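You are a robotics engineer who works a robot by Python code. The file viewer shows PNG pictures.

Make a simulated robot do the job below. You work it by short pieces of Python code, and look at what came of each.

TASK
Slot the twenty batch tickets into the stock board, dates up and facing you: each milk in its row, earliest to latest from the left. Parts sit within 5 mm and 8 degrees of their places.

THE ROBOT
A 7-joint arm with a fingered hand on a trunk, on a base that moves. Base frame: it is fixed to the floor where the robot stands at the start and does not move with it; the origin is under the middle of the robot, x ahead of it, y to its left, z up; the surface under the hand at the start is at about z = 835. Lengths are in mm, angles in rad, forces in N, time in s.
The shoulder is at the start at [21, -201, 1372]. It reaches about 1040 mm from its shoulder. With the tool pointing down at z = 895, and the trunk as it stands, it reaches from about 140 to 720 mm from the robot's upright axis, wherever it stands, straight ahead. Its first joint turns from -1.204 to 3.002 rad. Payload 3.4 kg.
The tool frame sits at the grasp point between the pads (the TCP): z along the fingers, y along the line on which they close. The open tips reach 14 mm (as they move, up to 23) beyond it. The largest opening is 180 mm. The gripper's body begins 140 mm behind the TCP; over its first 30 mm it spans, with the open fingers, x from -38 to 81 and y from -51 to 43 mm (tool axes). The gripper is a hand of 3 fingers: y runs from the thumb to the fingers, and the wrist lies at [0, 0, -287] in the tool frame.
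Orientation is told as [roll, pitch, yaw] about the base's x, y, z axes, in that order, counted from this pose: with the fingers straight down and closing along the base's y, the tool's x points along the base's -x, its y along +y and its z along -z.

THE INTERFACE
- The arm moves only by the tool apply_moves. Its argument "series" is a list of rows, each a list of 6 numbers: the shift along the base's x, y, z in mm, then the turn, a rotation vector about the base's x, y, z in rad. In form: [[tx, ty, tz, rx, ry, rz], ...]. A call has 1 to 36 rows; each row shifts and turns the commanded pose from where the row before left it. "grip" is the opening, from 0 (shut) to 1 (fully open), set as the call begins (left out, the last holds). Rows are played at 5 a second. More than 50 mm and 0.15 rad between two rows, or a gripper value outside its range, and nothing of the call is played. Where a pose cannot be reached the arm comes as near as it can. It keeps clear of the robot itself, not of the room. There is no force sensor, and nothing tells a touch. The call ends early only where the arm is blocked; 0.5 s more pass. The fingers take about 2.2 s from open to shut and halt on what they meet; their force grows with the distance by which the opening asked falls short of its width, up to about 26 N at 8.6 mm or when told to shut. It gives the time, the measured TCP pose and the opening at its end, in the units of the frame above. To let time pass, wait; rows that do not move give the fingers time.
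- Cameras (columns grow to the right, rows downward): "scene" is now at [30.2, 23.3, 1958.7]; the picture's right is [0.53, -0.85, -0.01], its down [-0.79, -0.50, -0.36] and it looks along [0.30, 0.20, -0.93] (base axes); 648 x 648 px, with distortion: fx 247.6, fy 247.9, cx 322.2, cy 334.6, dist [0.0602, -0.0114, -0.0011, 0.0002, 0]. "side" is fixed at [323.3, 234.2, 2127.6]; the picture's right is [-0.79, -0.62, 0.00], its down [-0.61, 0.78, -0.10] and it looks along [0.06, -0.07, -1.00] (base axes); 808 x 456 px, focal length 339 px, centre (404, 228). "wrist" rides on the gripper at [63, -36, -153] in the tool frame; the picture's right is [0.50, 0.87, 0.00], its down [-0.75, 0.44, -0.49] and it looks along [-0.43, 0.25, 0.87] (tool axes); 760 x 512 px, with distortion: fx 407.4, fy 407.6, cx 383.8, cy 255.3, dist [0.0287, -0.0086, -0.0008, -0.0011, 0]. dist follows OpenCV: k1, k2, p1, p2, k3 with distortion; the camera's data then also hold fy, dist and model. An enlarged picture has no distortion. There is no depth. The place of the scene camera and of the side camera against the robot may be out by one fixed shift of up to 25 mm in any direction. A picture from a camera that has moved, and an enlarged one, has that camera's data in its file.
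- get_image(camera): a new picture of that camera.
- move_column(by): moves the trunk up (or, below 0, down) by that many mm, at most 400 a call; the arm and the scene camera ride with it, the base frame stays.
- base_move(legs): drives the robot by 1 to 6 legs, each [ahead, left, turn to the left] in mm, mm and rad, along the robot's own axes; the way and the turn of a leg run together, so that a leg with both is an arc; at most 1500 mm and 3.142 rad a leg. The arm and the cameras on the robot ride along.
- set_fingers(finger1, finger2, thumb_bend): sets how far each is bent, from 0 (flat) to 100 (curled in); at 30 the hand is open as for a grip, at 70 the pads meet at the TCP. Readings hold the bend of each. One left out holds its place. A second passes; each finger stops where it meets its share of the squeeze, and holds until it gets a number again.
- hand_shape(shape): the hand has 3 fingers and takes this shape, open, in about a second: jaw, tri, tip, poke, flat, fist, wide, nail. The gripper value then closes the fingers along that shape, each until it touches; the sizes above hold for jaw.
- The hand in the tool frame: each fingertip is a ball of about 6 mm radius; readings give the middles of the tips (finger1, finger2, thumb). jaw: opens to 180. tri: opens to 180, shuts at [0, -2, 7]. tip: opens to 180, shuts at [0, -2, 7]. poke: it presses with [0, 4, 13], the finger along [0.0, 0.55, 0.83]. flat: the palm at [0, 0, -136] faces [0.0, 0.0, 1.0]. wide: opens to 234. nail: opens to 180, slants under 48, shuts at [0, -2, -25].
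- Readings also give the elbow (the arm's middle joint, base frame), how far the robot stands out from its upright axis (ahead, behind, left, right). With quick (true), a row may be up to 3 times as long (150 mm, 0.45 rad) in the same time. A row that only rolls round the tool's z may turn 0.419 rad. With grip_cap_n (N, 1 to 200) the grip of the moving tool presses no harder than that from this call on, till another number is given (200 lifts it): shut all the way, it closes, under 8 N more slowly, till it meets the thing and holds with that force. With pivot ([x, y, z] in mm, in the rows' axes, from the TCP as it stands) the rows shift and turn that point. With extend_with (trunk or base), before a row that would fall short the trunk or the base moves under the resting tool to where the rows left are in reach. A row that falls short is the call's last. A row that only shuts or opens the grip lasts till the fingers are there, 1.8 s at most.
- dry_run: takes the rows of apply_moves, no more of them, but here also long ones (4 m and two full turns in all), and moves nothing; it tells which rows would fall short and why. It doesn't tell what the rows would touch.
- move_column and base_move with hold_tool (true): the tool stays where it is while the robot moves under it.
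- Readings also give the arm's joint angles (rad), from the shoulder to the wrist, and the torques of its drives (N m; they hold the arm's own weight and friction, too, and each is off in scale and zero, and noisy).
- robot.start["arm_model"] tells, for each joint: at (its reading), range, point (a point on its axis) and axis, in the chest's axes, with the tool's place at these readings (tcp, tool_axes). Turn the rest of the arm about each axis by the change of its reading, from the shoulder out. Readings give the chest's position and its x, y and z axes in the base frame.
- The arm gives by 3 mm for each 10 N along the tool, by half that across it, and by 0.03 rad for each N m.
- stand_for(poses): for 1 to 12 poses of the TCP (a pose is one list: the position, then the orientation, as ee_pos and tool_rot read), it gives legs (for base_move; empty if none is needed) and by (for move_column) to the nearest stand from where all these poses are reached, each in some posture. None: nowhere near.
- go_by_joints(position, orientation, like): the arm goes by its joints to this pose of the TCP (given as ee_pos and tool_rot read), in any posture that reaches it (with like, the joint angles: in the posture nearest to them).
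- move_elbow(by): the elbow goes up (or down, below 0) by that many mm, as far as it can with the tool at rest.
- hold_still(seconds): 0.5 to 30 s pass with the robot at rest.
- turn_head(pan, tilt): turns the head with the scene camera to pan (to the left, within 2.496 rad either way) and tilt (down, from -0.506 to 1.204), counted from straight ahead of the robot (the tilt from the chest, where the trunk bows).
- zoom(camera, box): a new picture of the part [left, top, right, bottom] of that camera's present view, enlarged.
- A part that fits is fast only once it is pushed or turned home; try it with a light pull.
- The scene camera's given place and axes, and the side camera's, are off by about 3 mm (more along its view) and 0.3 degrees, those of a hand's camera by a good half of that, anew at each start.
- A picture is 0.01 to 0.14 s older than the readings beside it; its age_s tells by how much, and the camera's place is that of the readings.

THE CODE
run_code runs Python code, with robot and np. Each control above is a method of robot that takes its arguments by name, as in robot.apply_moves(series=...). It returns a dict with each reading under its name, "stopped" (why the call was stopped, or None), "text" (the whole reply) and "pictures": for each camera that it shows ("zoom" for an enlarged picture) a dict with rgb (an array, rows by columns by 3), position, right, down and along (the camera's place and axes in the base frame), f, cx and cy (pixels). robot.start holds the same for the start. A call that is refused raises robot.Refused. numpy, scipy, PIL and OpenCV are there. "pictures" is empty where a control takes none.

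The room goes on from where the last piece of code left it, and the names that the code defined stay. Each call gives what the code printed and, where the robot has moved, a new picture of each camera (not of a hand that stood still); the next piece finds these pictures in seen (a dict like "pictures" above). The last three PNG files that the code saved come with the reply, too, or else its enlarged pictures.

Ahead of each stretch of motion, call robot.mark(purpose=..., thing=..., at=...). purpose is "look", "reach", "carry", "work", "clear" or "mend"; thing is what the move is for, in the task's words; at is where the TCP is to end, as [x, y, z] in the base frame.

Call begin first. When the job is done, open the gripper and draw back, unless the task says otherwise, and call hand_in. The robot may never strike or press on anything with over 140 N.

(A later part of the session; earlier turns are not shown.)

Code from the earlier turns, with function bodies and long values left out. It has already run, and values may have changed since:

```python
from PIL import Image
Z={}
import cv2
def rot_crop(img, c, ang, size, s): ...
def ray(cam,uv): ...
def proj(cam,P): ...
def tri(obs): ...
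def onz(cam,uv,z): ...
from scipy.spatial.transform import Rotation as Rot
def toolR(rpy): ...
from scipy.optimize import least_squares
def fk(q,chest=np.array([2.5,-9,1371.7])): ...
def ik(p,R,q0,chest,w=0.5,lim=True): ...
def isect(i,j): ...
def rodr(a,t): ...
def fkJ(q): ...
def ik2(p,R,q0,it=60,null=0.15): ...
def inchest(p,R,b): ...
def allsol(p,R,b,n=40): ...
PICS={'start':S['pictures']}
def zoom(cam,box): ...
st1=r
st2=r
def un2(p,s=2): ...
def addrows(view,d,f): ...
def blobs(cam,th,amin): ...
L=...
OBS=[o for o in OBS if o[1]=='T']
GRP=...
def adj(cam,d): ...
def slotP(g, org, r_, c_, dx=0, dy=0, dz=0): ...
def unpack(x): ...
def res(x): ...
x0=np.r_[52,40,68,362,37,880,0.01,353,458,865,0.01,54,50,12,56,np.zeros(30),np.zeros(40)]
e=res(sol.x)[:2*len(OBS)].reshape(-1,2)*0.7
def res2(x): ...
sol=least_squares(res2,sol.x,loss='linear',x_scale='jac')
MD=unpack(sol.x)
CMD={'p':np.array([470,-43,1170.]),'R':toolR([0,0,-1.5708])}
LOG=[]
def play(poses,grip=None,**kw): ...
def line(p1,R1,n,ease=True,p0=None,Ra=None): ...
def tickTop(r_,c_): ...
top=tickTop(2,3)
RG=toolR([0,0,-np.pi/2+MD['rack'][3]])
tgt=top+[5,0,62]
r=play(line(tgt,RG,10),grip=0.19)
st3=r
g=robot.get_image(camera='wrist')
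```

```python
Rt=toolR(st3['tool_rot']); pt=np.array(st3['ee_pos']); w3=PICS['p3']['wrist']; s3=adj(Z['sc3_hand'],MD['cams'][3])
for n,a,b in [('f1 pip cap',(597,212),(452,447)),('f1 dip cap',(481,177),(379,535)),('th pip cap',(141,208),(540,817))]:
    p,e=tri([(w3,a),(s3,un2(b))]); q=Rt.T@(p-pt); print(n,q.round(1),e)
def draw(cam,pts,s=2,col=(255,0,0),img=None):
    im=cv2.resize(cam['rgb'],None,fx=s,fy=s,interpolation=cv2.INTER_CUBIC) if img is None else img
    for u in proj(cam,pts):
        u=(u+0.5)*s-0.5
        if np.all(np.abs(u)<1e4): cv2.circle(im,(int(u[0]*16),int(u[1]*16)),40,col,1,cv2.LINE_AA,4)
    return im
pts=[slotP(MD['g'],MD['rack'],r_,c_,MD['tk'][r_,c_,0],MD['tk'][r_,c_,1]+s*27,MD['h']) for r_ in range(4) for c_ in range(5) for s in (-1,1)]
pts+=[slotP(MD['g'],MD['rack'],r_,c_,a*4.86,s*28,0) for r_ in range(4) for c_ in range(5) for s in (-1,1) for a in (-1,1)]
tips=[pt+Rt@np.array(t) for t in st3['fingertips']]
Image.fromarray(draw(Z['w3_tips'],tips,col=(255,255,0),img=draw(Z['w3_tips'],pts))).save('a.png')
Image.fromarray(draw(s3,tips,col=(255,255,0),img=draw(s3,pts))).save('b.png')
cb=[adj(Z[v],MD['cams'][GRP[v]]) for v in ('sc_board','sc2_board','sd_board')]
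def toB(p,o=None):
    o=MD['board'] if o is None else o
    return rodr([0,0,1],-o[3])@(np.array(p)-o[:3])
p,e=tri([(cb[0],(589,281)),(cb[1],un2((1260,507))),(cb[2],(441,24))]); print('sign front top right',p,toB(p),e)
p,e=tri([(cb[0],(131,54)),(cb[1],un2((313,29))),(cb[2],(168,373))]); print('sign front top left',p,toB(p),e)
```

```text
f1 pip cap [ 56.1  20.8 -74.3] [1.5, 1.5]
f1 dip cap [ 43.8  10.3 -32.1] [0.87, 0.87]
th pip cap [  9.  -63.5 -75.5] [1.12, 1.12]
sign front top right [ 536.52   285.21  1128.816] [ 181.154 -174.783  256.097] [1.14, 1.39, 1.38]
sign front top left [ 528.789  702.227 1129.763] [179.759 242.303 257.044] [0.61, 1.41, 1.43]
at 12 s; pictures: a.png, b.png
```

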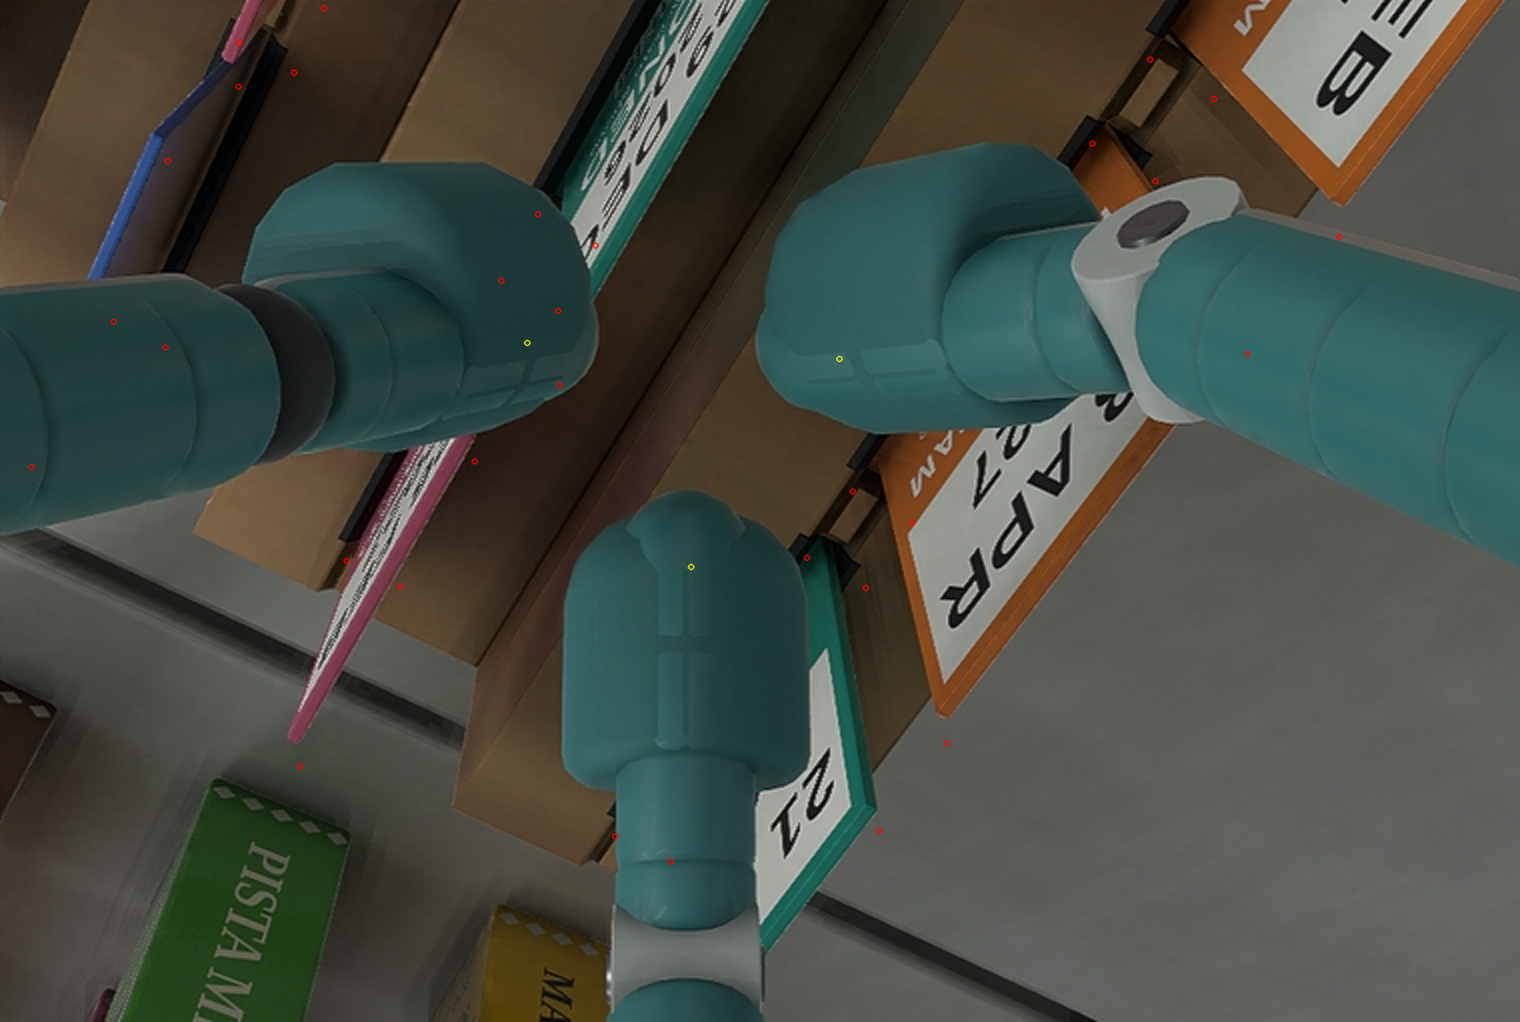

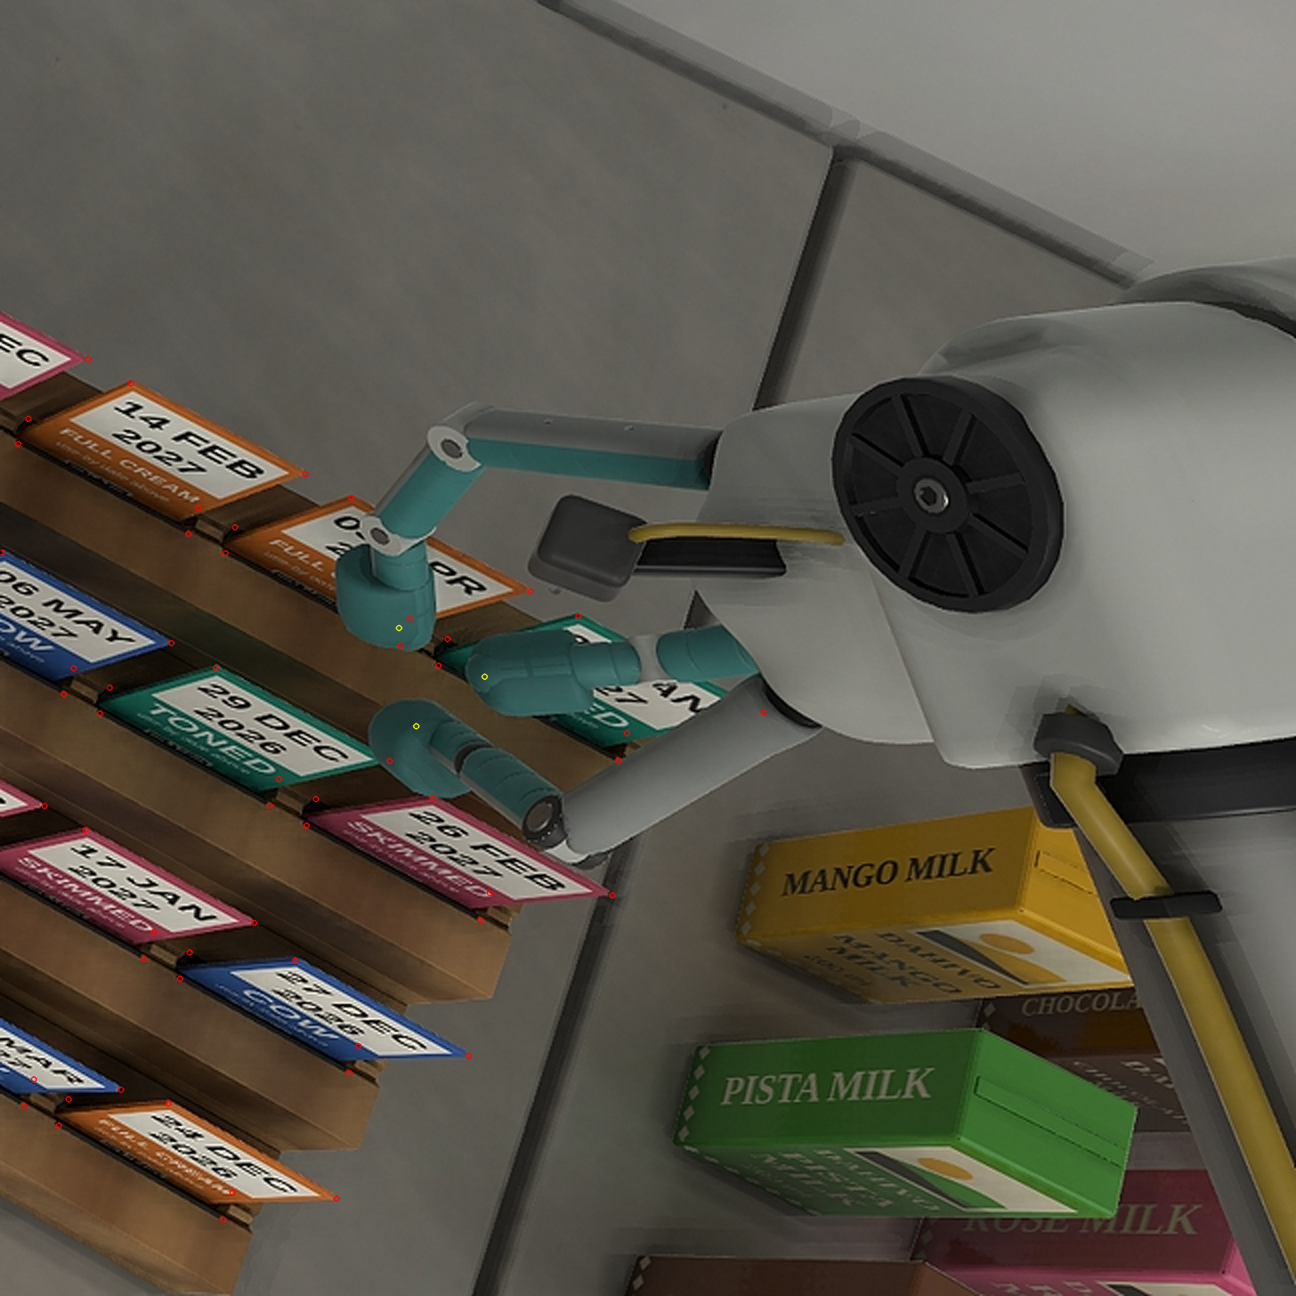

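```python
from scipy.ndimage import map_coordinates, gaussian_filter
TK=dict(W=54.,H=86.,t=2.,lw=48.,l0=3.5,l1=31.)
def rackTicket(r_,c_,org=None):
    org=MD['rack'] if org is None else org
    dx,dy=MD['tk'][r_,c_]; top=slotP(MD['g'],org,r_,c_,dx,dy,57.)
    return top, rodr([0,0,1],org[3])@rodr([0,1,0],dx/72.)
def tpt(T,n,u,v): return T[0]+T[1]@np.array([n,u,-v])
def feat(cam,kind):
    key='_f'+kind
    if key not in cam:
        a=cam['rgb'].astype(float)
        if kind=='white': f=a.min(2)
        elif kind=='dark': f=-a.max(2)
        elif kind=='sat': f=a.max(2)-a.min(2)
        cam[key]=gaussian_filter(f,0.7)
    return cam[key]
def label_edges(T):
    n=-TK['t']/2; w=TK['lw']/2; a,b=TK['l0'],TK['l1']; c=tpt(T,n,0,(a+b)/2)
    P=[tpt(T,n,w,a),tpt(T,n,-w,a),tpt(T,n,-w,b),tpt(T,n,w,b)]
    return [(P[i],P[(i+1)%4],c,'white',8 if i%2==0 else 5) for i in range(4)]
LW,LL=9.8,56.
def liner_edges(org,r_,c_,back=True,ends=True,g=None):
    g=MD['g'] if g is None else g
    f=lambda a,b: slotP(g,org,r_,c_,a,b,0); c=f(0,0)
    E=[(f(-LW/2,LL/2),f(-LW/2,-LL/2),c,'dark',8)]
    if back: E.append((f(LW/2,LL/2),f(LW/2,-LL/2),c,'dark',8))
    if ends:
        for s in (-1,1):
            E.append((f(-LW/2+.3,s*LL/2),f(-LW/2+1.5,s*LL/2),f(-LW/2+1,0),'dark',1))
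            if back: E.append((f(LW/2-.3,s*LL/2),f(LW/2-1.5,s*LL/2),f(LW/2-1,0),'dark',1))
    return E
def samples(E):
    P=[];D=[];C=[];K=[]
    for a,b,c,k,n in E:
        for s in (np.linspace(0.1,0.9,n) if n>1 else [0.5]):
            P.append(a+(b-a)*s); D.append((b-a)/np.linalg.norm(b-a)); C.append(c); K.append(k)
    return np.array(P),np.array(D),np.array(C),K
def find(cam,E,rad,mask=None,mn=4.):
    P,D,C,K=samples(E); u=proj(cam,P); d=proj(cam,P+D)-u; d/=np.linalg.norm(d,axis=1)[:,None]
    nn=np.stack([-d[:,1],d[:,0]],1); sg=np.sign(((proj(cam,C)-u)*nn).sum(1)); nn*=sg[:,None]
    H,W=cam['rgb'].shape[:2]; t=np.arange(-rad-1,rad+1.01,0.5); idx=[];hit=[];N=[]
    dep=(P-cam['position'])@cam['along']
    for i in range(len(P)):
        if dep[i]<20 or not(3<u[i,0]<W-4 and 3<u[i,1]<H-4): continue
        if mask is not None and mask[int(u[i,1]),int(u[i,0])]: continue
        f=feat(cam,K[i]); pr=0
        for o in (-1,0,1):
            xy=u[i]+o*d[i]+t[:,None]*nn[i]; pr=pr+map_coordinates(f,[xy[:,1],xy[:,0]],order=1,mode='nearest')/3
        gr=pr[2:]-pr[:-2]; sc=gr*np.exp(-0.5*(t[1:-1]/(rad*0.9))**2); j=sc.argmax()
        if j==0 or j==len(gr)-1 or gr[j]<mn: continue
        den=gr[j-1]-2*gr[j]+gr[j+1]; off=np.clip(0.5*(gr[j-1]-gr[j+1])/den,-1,1) if den<0 else 0
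        idx.append(i); hit.append(u[i]+(t[j+1]+0.5*off)*nn[i]); N.append(nn[i])
    return np.array(idx,int),np.array(hit).reshape(-1,2),np.array(N).reshape(-1,2)
def track(views,x0,sig,rads=(8,4,2.5,2),verbose=False,xp=None):
    # views: list of (camfun(x), edgefun(x), mask)
    x=np.array(x0,float); xp=x.copy() if xp is None else xp; sig=np.array(sig,float)
    for rad in rads:
        F=[find(cf(x),ef(x),rad,mk) for cf,ef,mk in views]
        def rs(x):
            o=[]
            for (cf,ef,mk),(idx,hit,N) in zip(views,F):
                if len(idx): o.append(((proj(cf(x),samples(ef(x))[0][idx])-hit)*N).sum(1)/0.5)
            return np.concatenate(o+[(x-xp)/sig])
        s=least_squares(rs,x,loss='cauchy',f_scale=max(1,rad/2),x_scale=sig); x=s.x
    e=s.fun[:-len(x)]*0.5
    cov=np.linalg.inv(s.jac.T@s.jac+np.diag(1e-3/sig**2))
    return x,dict(n=[len(f[0]) for f in F],inl=int((np.abs(e)<1).sum()),med=round(float(np.median(np.abs(e))),2) if len(e) else None,sd=np.sqrt(np.diag(cov))),F
def drawE(cam,E,s=2,col=(255,0,0),img=None):
    im=cv2.resize(cam['rgb'],None,fx=s,fy=s,interpolation=cv2.INTER_CUBIC) if img is None else img
    for e in E:
        u=(proj(cam,[e[0],e[1]])+0.5)*s-0.5
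        if np.all(np.abs(u)<2e4) and min((e[0]-cam['position'])@cam['along'],(e[1]-cam['position'])@cam['along'])>10: cv2.line(im,tuple(int(v*16) for v in u[0]),tuple(int(v*16) for v in u[1]),col,1,cv2.LINE_AA,4)
    return im
for v in GRP:
    for k in ('white','dark'): feat(Z[v],k)
c1=adj(Z['w1_t'],MD['cams'][0])
def onplane(cam,uv,T,n):
    o,d=ray(cam,uv); o=T[1].T@(o-T[0]); d=T[1].T@d; p=o+d*(n-o[0])/d[0]; return p
for k,pts_ in [((3,4),[(277,459),(684,656),(734,539),(361,352),(243,467),(692,688)]),((3,3),[(836,732),(1206,912),(1218,783),(875,611),(806,742),(1218,944)])]:
    print([onplane(c1,un2(p),rackTicket(*k),-1).round(1).tolist() for p in pts_])
```

```text
[[-1.0, -24.2, -2.5], [-1.0, 24.6, -2.7], [-1.0, 24.3, -36.2], [-1.0, -24.4, -36.4], [-1.0, -26.5, 2.7], [-1.0, 26.9, 3.4]]
[[-1.0, -24.2, -2.3], [-1.0, 24.5, -2.3], [-1.0, 24.2, -35.5], [-1.0, -24.5, -35.8], [-1.0, -27.1, 3.1], [-1.0, 26.4, 3.6]]
at 12 s; pictures: none, as the robot has not moved
```

```python
import time
TK.update(lw=48.7,l0=2.7,l1=36.)
def handmask(cam,st,extra=0):
    Rt=toolR(st['tool_rot']); pt=np.array(st['ee_pos']); H,W=cam['rgb'].shape[:2]; m=np.zeros((H,W),np.uint8)
    for t,az in zip(st['fingertips'],(30,150,270)):
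        e=np.array([np.cos(np.radians(az)),np.sin(np.radians(az)),0]); t=np.array(t); rr=t@e
        dip=e*np.interp(rr,[6,15,96],[36,43,86])+[0,0,np.interp(rr,[6,15,96],[-31,-32,-35])]
        pip=e*np.interp(rr,[6,15,96],[56,61,72])+[0,0,np.interp(rr,[6,15,96],[-74,-75,-78])]
        root=e*27+[0,0,-148]; lat=np.cross(e,[0,0,1])
        u=(dip-t)/np.linalg.norm(dip-t)
        segs=[(t,dip,7),(t+u*4+lat*5,t+u*19+lat*5,7),(t+u*4-lat*5,t+u*19-lat*5,7),(dip,pip,9.5),(pip,root,11.5)]
        for a,b,rad in segs:
            for s in np.linspace(0,1,16):
                P=pt+Rt@(a+(b-a)*s); dep=(P-cam['position'])@cam['along']
                if dep<15: continue
                c=proj(cam,P)[0]
                if np.abs(c).max()<2e4: cv2.circle(m,(int(c[0]),int(c[1])),int(cam['f']*(rad+extra)/dep*np.linalg.norm(P-cam['position'])/dep),1,-1)
    return m
def facing(cam,T,mind=8):
    d=cam['position']-T[0]; d/=np.linalg.norm(d); return -(d@T[1][:,0])>np.sin(np.radians(mind))
GRP.update({'w2_t':1,'w3_all':5,'w3_tips':5})
ST={0:st1,1:st2,5:st3}
vs=['w1_rack','w1_t','w2_rack','w3_all','sc_rack','sc2_rack']
for v in vs:
    for k in ('white','dark'): feat(Z[v],k)
cams0=np.vstack([MD['cams'],[0,-2,0,0,0,0]])
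def setx(x):
    MD['rack']=x[0:4]; TK['lw'],TK['l0'],TK['l1']=x[4:7]; MD['tk']=x[7:47].reshape(4,5,2)
x0=np.r_[MD['rack'],48.7,2.7,36,MD['tk'].ravel(),cams0[[0,1,2,3,5]].ravel()]
ci={0:0,1:1,2:2,3:3,5:4}
def mkview(v):
    g_=GRP[v]; cam=Z[v]
    vis=[(r_,c_) for r_ in range(4) for c_ in range(5) if facing(cam,rackTicket(r_,c_),7) and np.all(np.abs(proj(cam,rackTicket(r_,c_)[0])[0]-[380,256])<[480,400])]
    def ef(x):
        setx(x); E=[]
        for k in vis:
            E+=[e[:4]+(3,) for e in label_edges(rackTicket(*k))]
            if v[0]=='w': E+=[e[:4]+(3,) for e in liner_edges(MD['rack'],*k,back=False,ends=False)]
        return E
    return (lambda x: adj(cam,x[47+6*ci[g_]:53+6*ci[g_]]),ef,handmask(cam,ST[g_]) if g_ in ST else None)
views=[mkview(v) for v in vs]
sig=np.r_[20,20,20,.1,1,.3,2,np.tile([2,1],20),np.tile([1.5]*3+[.004]*3,2),np.tile([3]*3+[.003]*3,2),[1.5]*3+[.004]*3]
xp=x0.copy(); xp[47:59]=0; xp[71:]=0
t0=time.time(); x,info,F=track(views,x0,sig,rads=(5,2.5),xp=xp); setx(x); print(time.time()-t0,info['n'],info['inl'],info['med'])
print(x[:7]); print(MD['tk'][...,0].round(1),MD['tk'][...,1].round(1)); print(x[47:].reshape(5,6))
cf,ef,mk=views[3]; im=drawE(cf(x),ef(x)); im[cv2.resize(mk,None,fx=2,fy=2)>0]//=2
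Image.fromarray(im).save('a.png')
```

```text
51.77926707267761 [195, 58, 69, 49, 240, 240] 849 0.06
[358.126  38.883 872.116   0.015  48.66    1.094  35.309]
[[ 2.3 -1.9 -1.8 -1.8  2.3]
 [-1.9  2.3  2.3  2.3 -1.8]
 [ 2.1 -2.   2.2  2.2 -1.9]
 [ 2.1  2.1  2.1  2.1  2.1]] [[-0.   0.   0.1  0.1  0.3]
 [-0.1  0.   0.1  0.2  0.2]
 [-0.1  0.   0.1  0.2  0.3]
 [-0.1 -0.   0.1  0.2  0.3]]
[[ -0.221   0.098  -0.155   0.002   0.002   0.001]
 [ -0.287  -0.068   0.395  -0.001  -0.001   0.002]
 [-10.627  12.102   7.279   0.001  -0.     -0.005]
 [-12.001  12.247   7.834   0.001  -0.001  -0.004]
 [  0.69   -0.994   0.275  -0.001  -0.002  -0.   ]]
at 12 s; pictures: a.png
```

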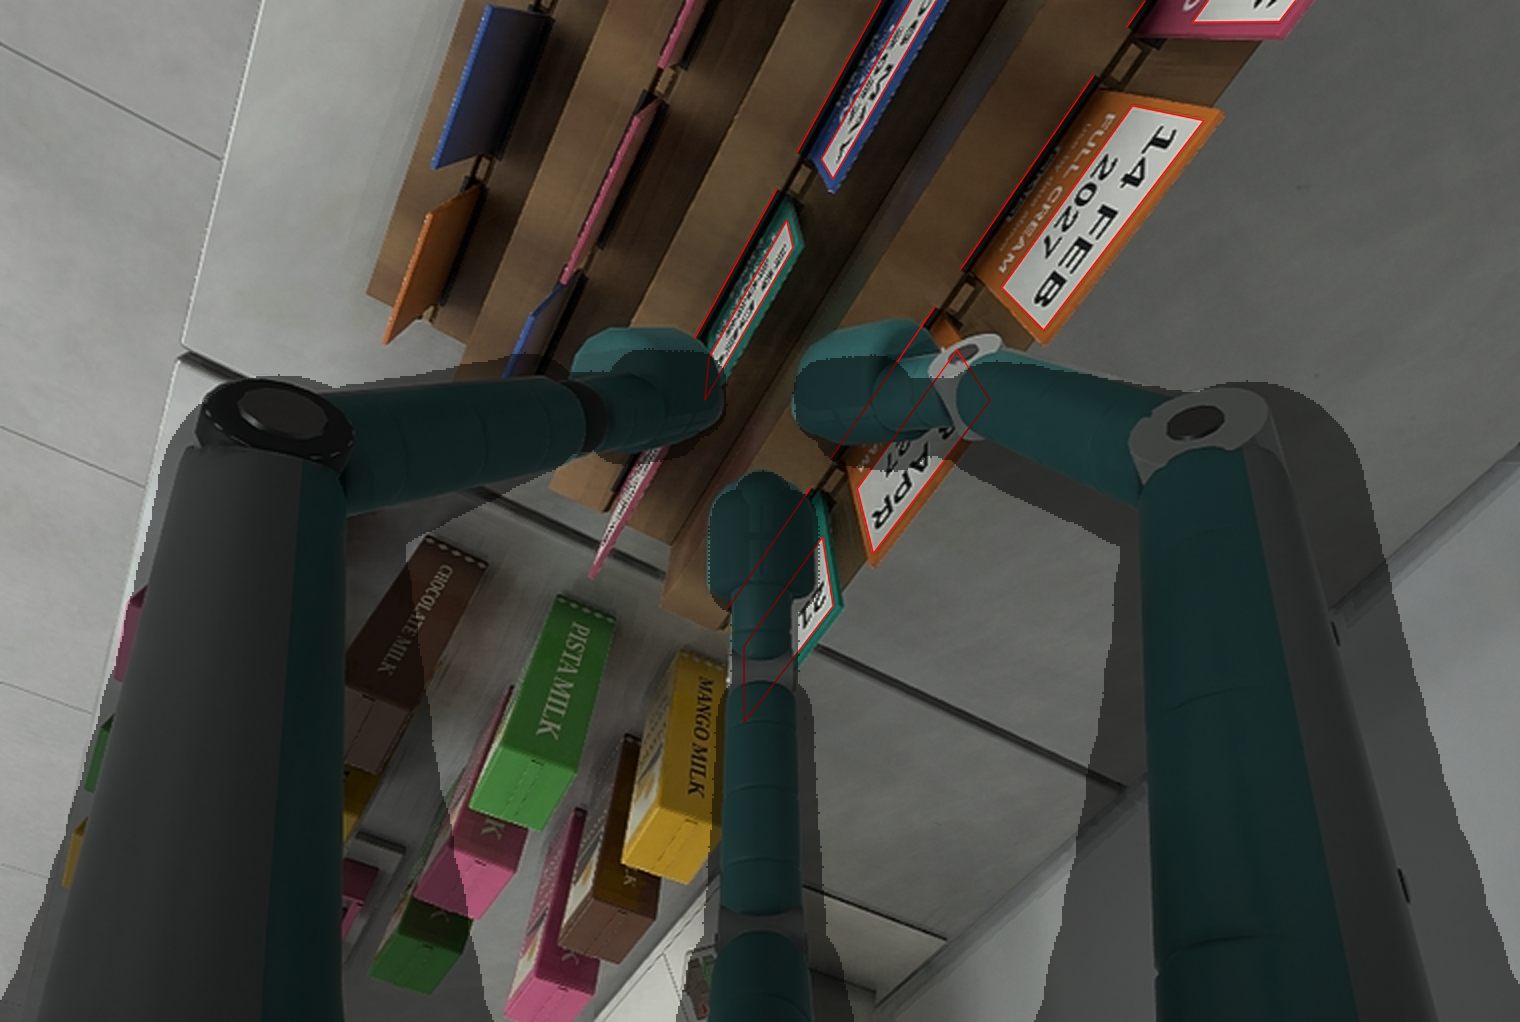

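```python
CAMS=x[47:].reshape(5,6).copy()
MD['rack']=MD['rack'].copy(); MD['tk']=MD['tk'].copy(); MD['tk'][...,1]=0.1
HT=58.6; TK.update(l0=2.7,l1=36.9,lw=48.66)
def rackTicket(r_,c_,org=None):
    org=MD['rack'] if org is None else org
    dx,dy=MD['tk'][r_,c_]; top=slotP(MD['g'],org,r_,c_,dx*1.02,dy,HT)
    return top, rodr([0,0,1],org[3])@rodr([0,1,0],dx/72.)
RG=toolR([0,0,-np.pi/2+0.015])
top=rackTicket(2,3)[0]; gp=top+[3.5-0.8,1.6,-4]
print(top,gp)
robot.mark(purpose='reach', thing='batch ticket TONED 29 DEC 2026', at=[float(v) for v in gp])
r=play(line(gp,RG,6)); print(r['fingertips'])
pre=r; Z['w4_pre']=zoom('wrist',[265,50,560,300])
r=play([(gp,RG)],grip=0,grip_cap_n=10); print(r['text'])
Z['w4']=zoom('wrist',[265,50,560,300]); Z['s4']=zoom('scene',[440,335,548,443])
Image.fromarray(Z['w4_pre']['rgb']).resize((1520,1024),Image.LANCZOS).save('a.png')
Image.fromarray(Z['w4']['rgb']).resize((1520,1024),Image.LANCZOS).save('b.png')
Image.fromarray(Z['s4']['rgb']).resize((1296,1296),Image.LANCZOS).save('c.png')
```

```text
[ 465.359  -27.435 1010.719] [ 468.059  -25.835 1006.719]
t 13.5 cmd [ 468.1  -25.8 1006.7] err [-0.5 -1.1  0.5] [-0.003 -0.    -0.001] gap 32.4 stopped None
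[[20.8, 11.2, 7.2], [-19.8, 10.6, 6.7], [0.5, -22.8, 7.1]]
t 15.2 cmd [ 468.1  -25.8 1006.7] err [-0.6 -1.1  0.5] [-0.001 -0.    -0.001] gap 2.1 stopped None
clock: 15.2
ee_pos: [467.5, -26.9, 1007.2]
tool_rot: [0.0, -0.001, -1.557]
finger_gap: 2.1
shape: jaw
bend: [70.0, 70.0, 69.0]
fingertips: [[4.3, 4.1, 6.8], [-4.0, 4.4, 7.1], [0.1, -6.3, 6.4]]
joint angles: [1.152, 1.33, -1.299, 2.011, 1.415, -1.492, 0.665]
joint torques: [12.88, 8.22, 7.51, 1.57, -0.72, 0.18, 0.09]
elbow: [129.5, -163.2, 1333.3]
joints allow a turn about the tool's z of: [2.269, -3.665]
trunk travel left (down, up): [-478.0, 65.0]
robot x, y, heading: [-12.1, 404.7, 0.011]
stands out: [527.0, 261.0, 250.0, 650.0]
chest position: [-7.6, 393.8, 1373.8]
chest axes: [[1.0, 0.0073, -0.0042], [-0.0072, 1.0, 0.0058], [0.0042, -0.0058, 1.0]]
head pan, tilt: [0.562, 1.201]
at 15 s; pictures: scene, wrist, side, a.png, b.png, c.png
```

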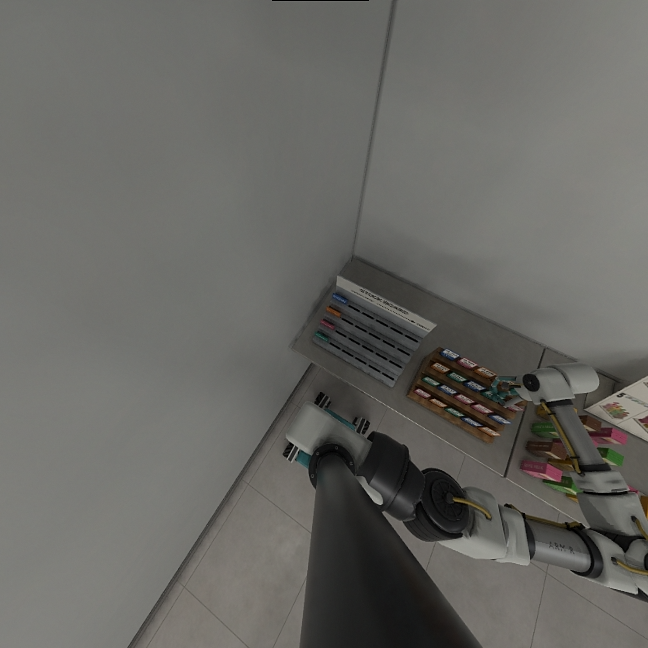

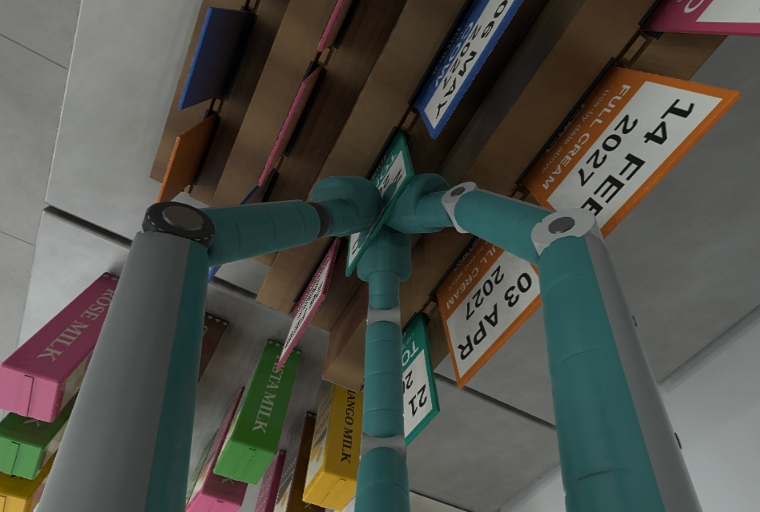

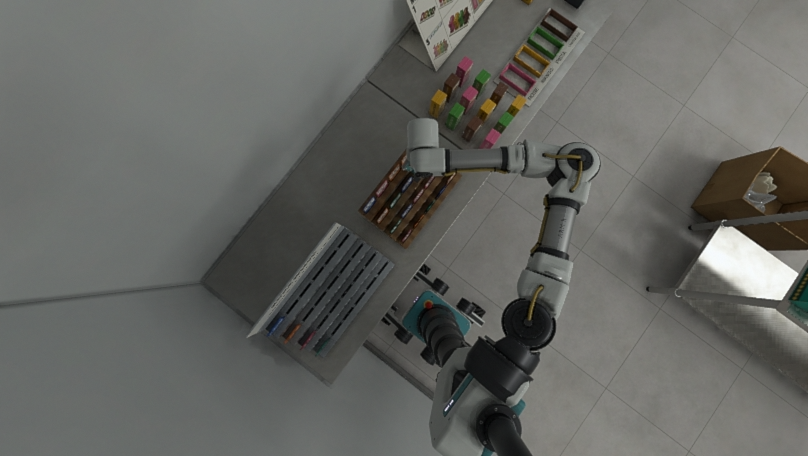

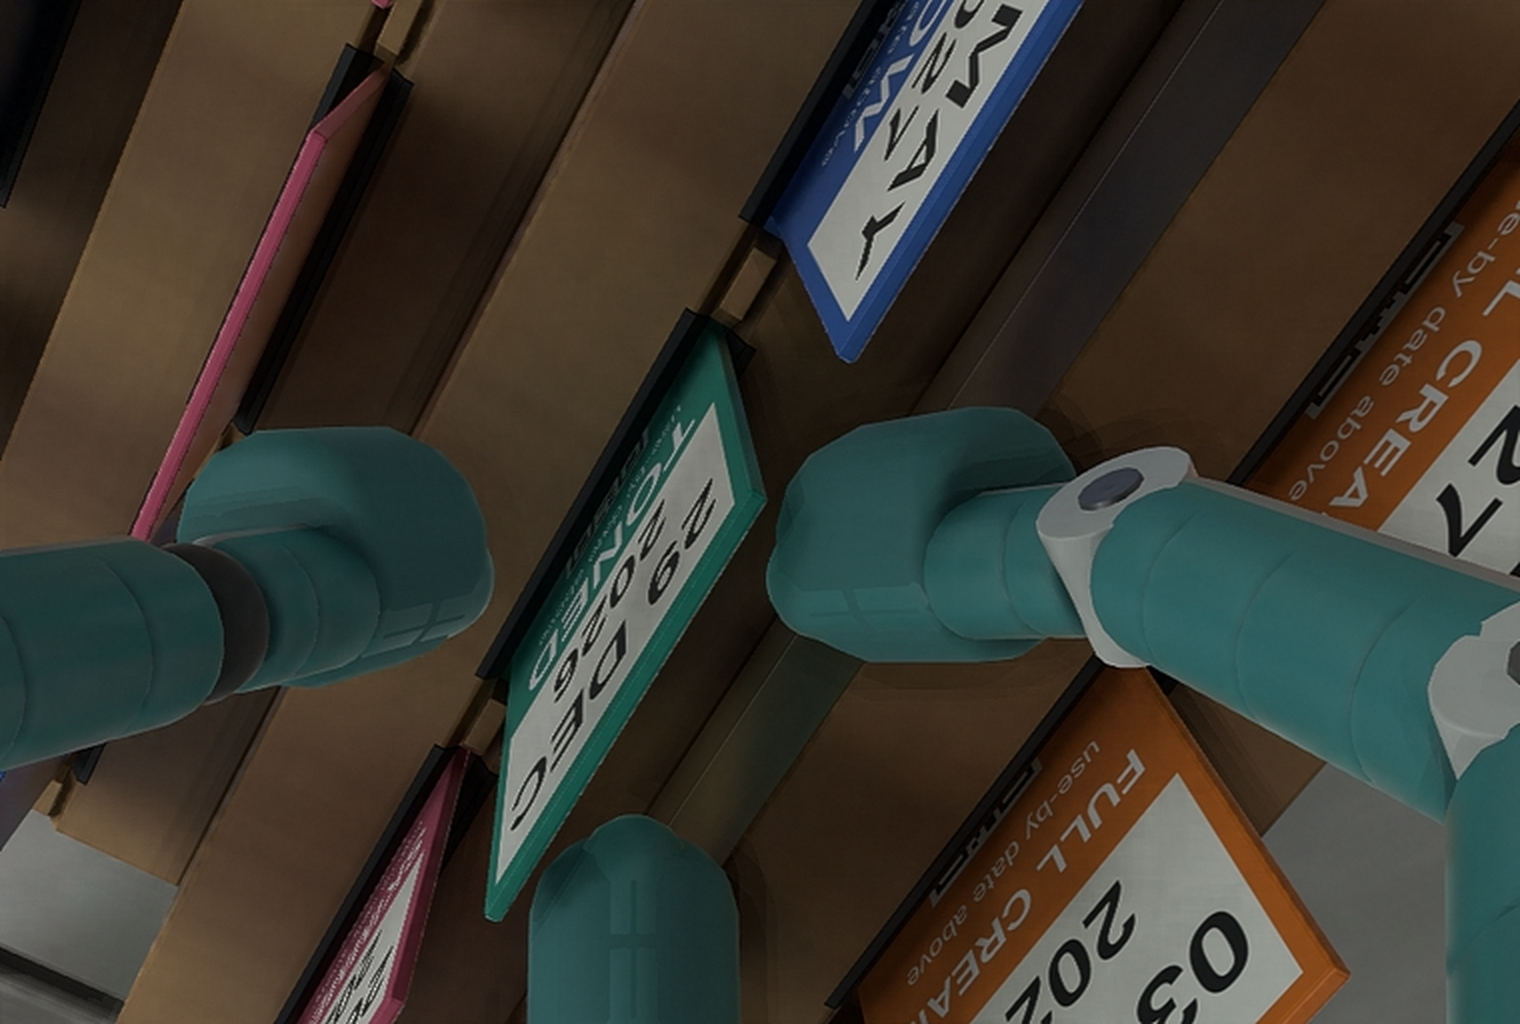

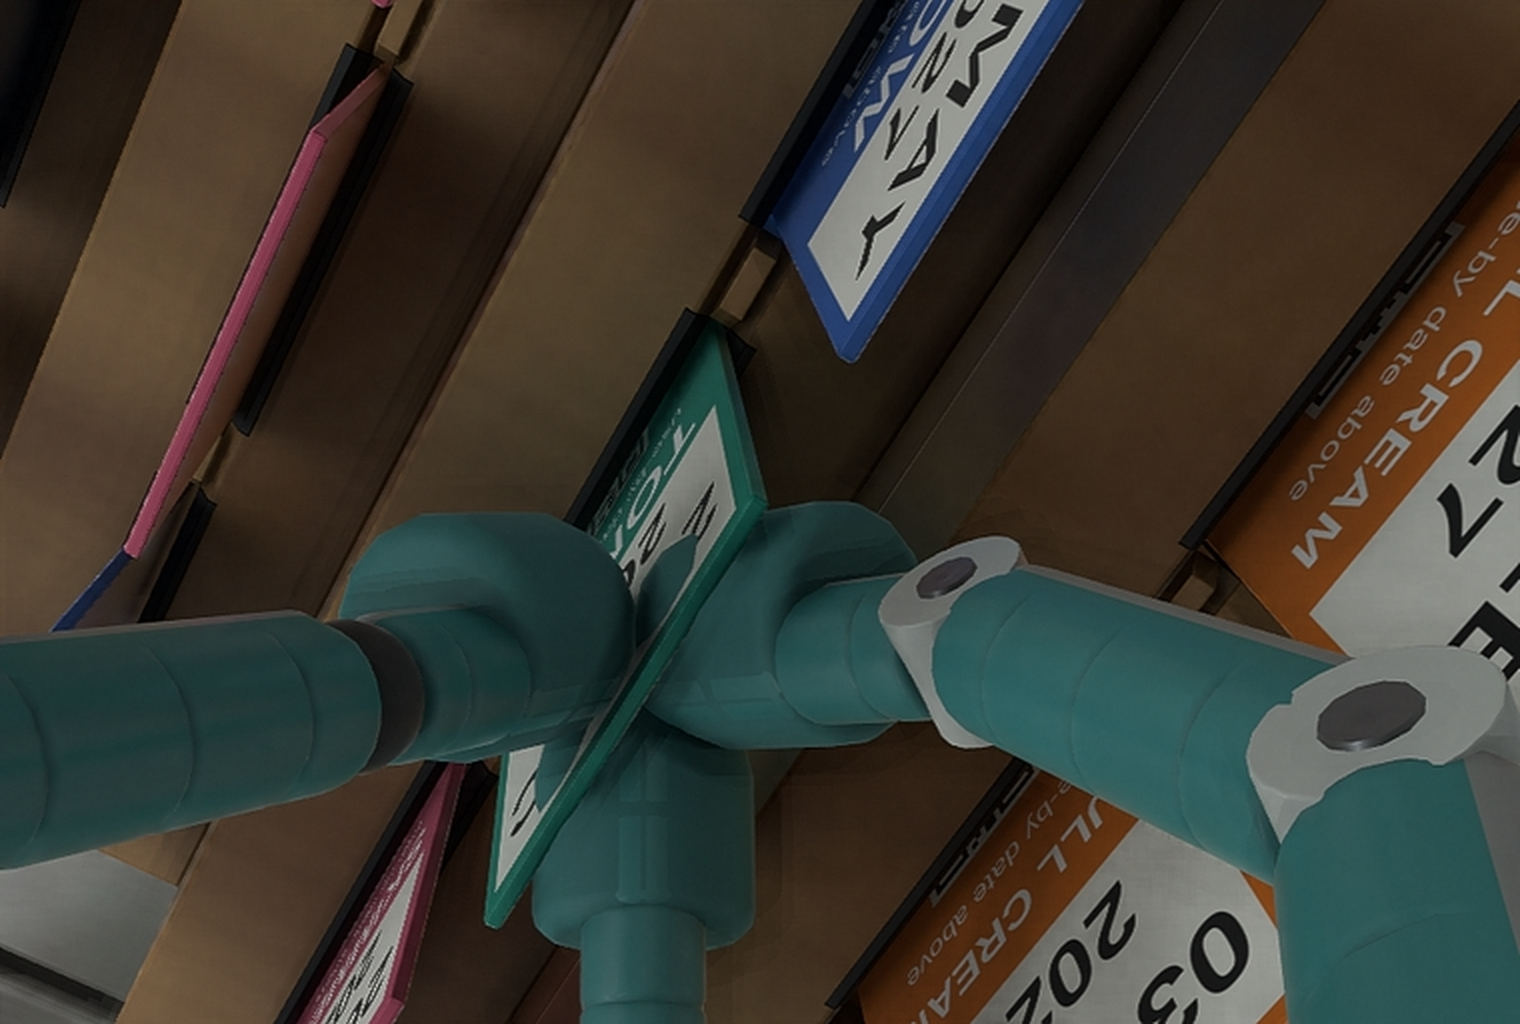

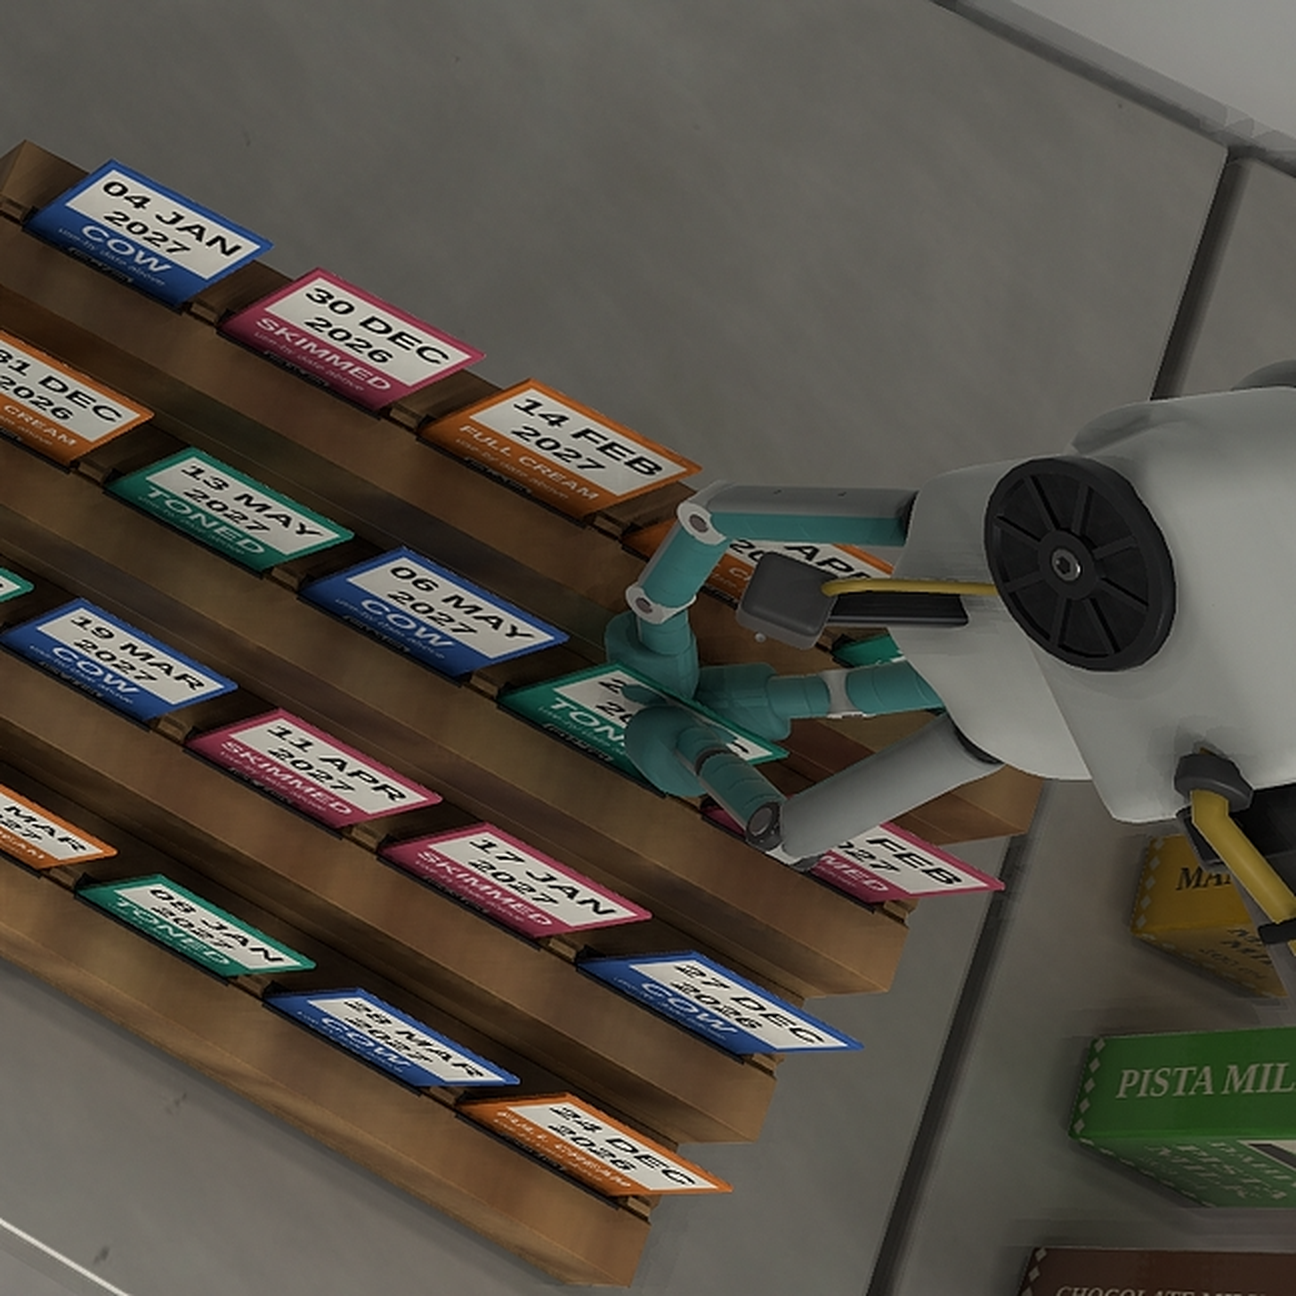

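```python
st4=r
s00=slotP(MD['g'],MD['board'],0,0); print(s00)
robot.mark(purpose='carry', thing='batch ticket TONED 29 DEC 2026', at=[float(v) for v in s00+[0,0,55]])
p0=CMD['p'].copy()
r=play([(p0+[dz*0.015,0,dz],RG) for dz in (4,12,22,33,46,58,66)]); st5=r; print(r['fingertips'])
Z['w5']=zoom('wrist',[300,70,500,290]); Z['s5']=zoom('scene',[450,335,558,443])
Image.fromarray(Z['w5']['rgb']).resize((1520,1024),Image.LANCZOS).save('a.png')
Image.fromarray(Z['s5']['rgb']).resize((1296,1296),Image.LANCZOS).save('b.png')
```

```text
[350.666 593.199 872.719]
t 17.2 cmd [ 469.   -25.8 1072.7] err [ 1.9 -2.4  0.8] [-0.001 -0.    -0.001] gap 1.8 stopped None
[[3.9, 2.5, 7.8], [-3.9, 3.0, 6.4], [-0.1, -7.0, 7.2]]
at 17 s; pictures: scene, wrist, side, a.png, b.png
```

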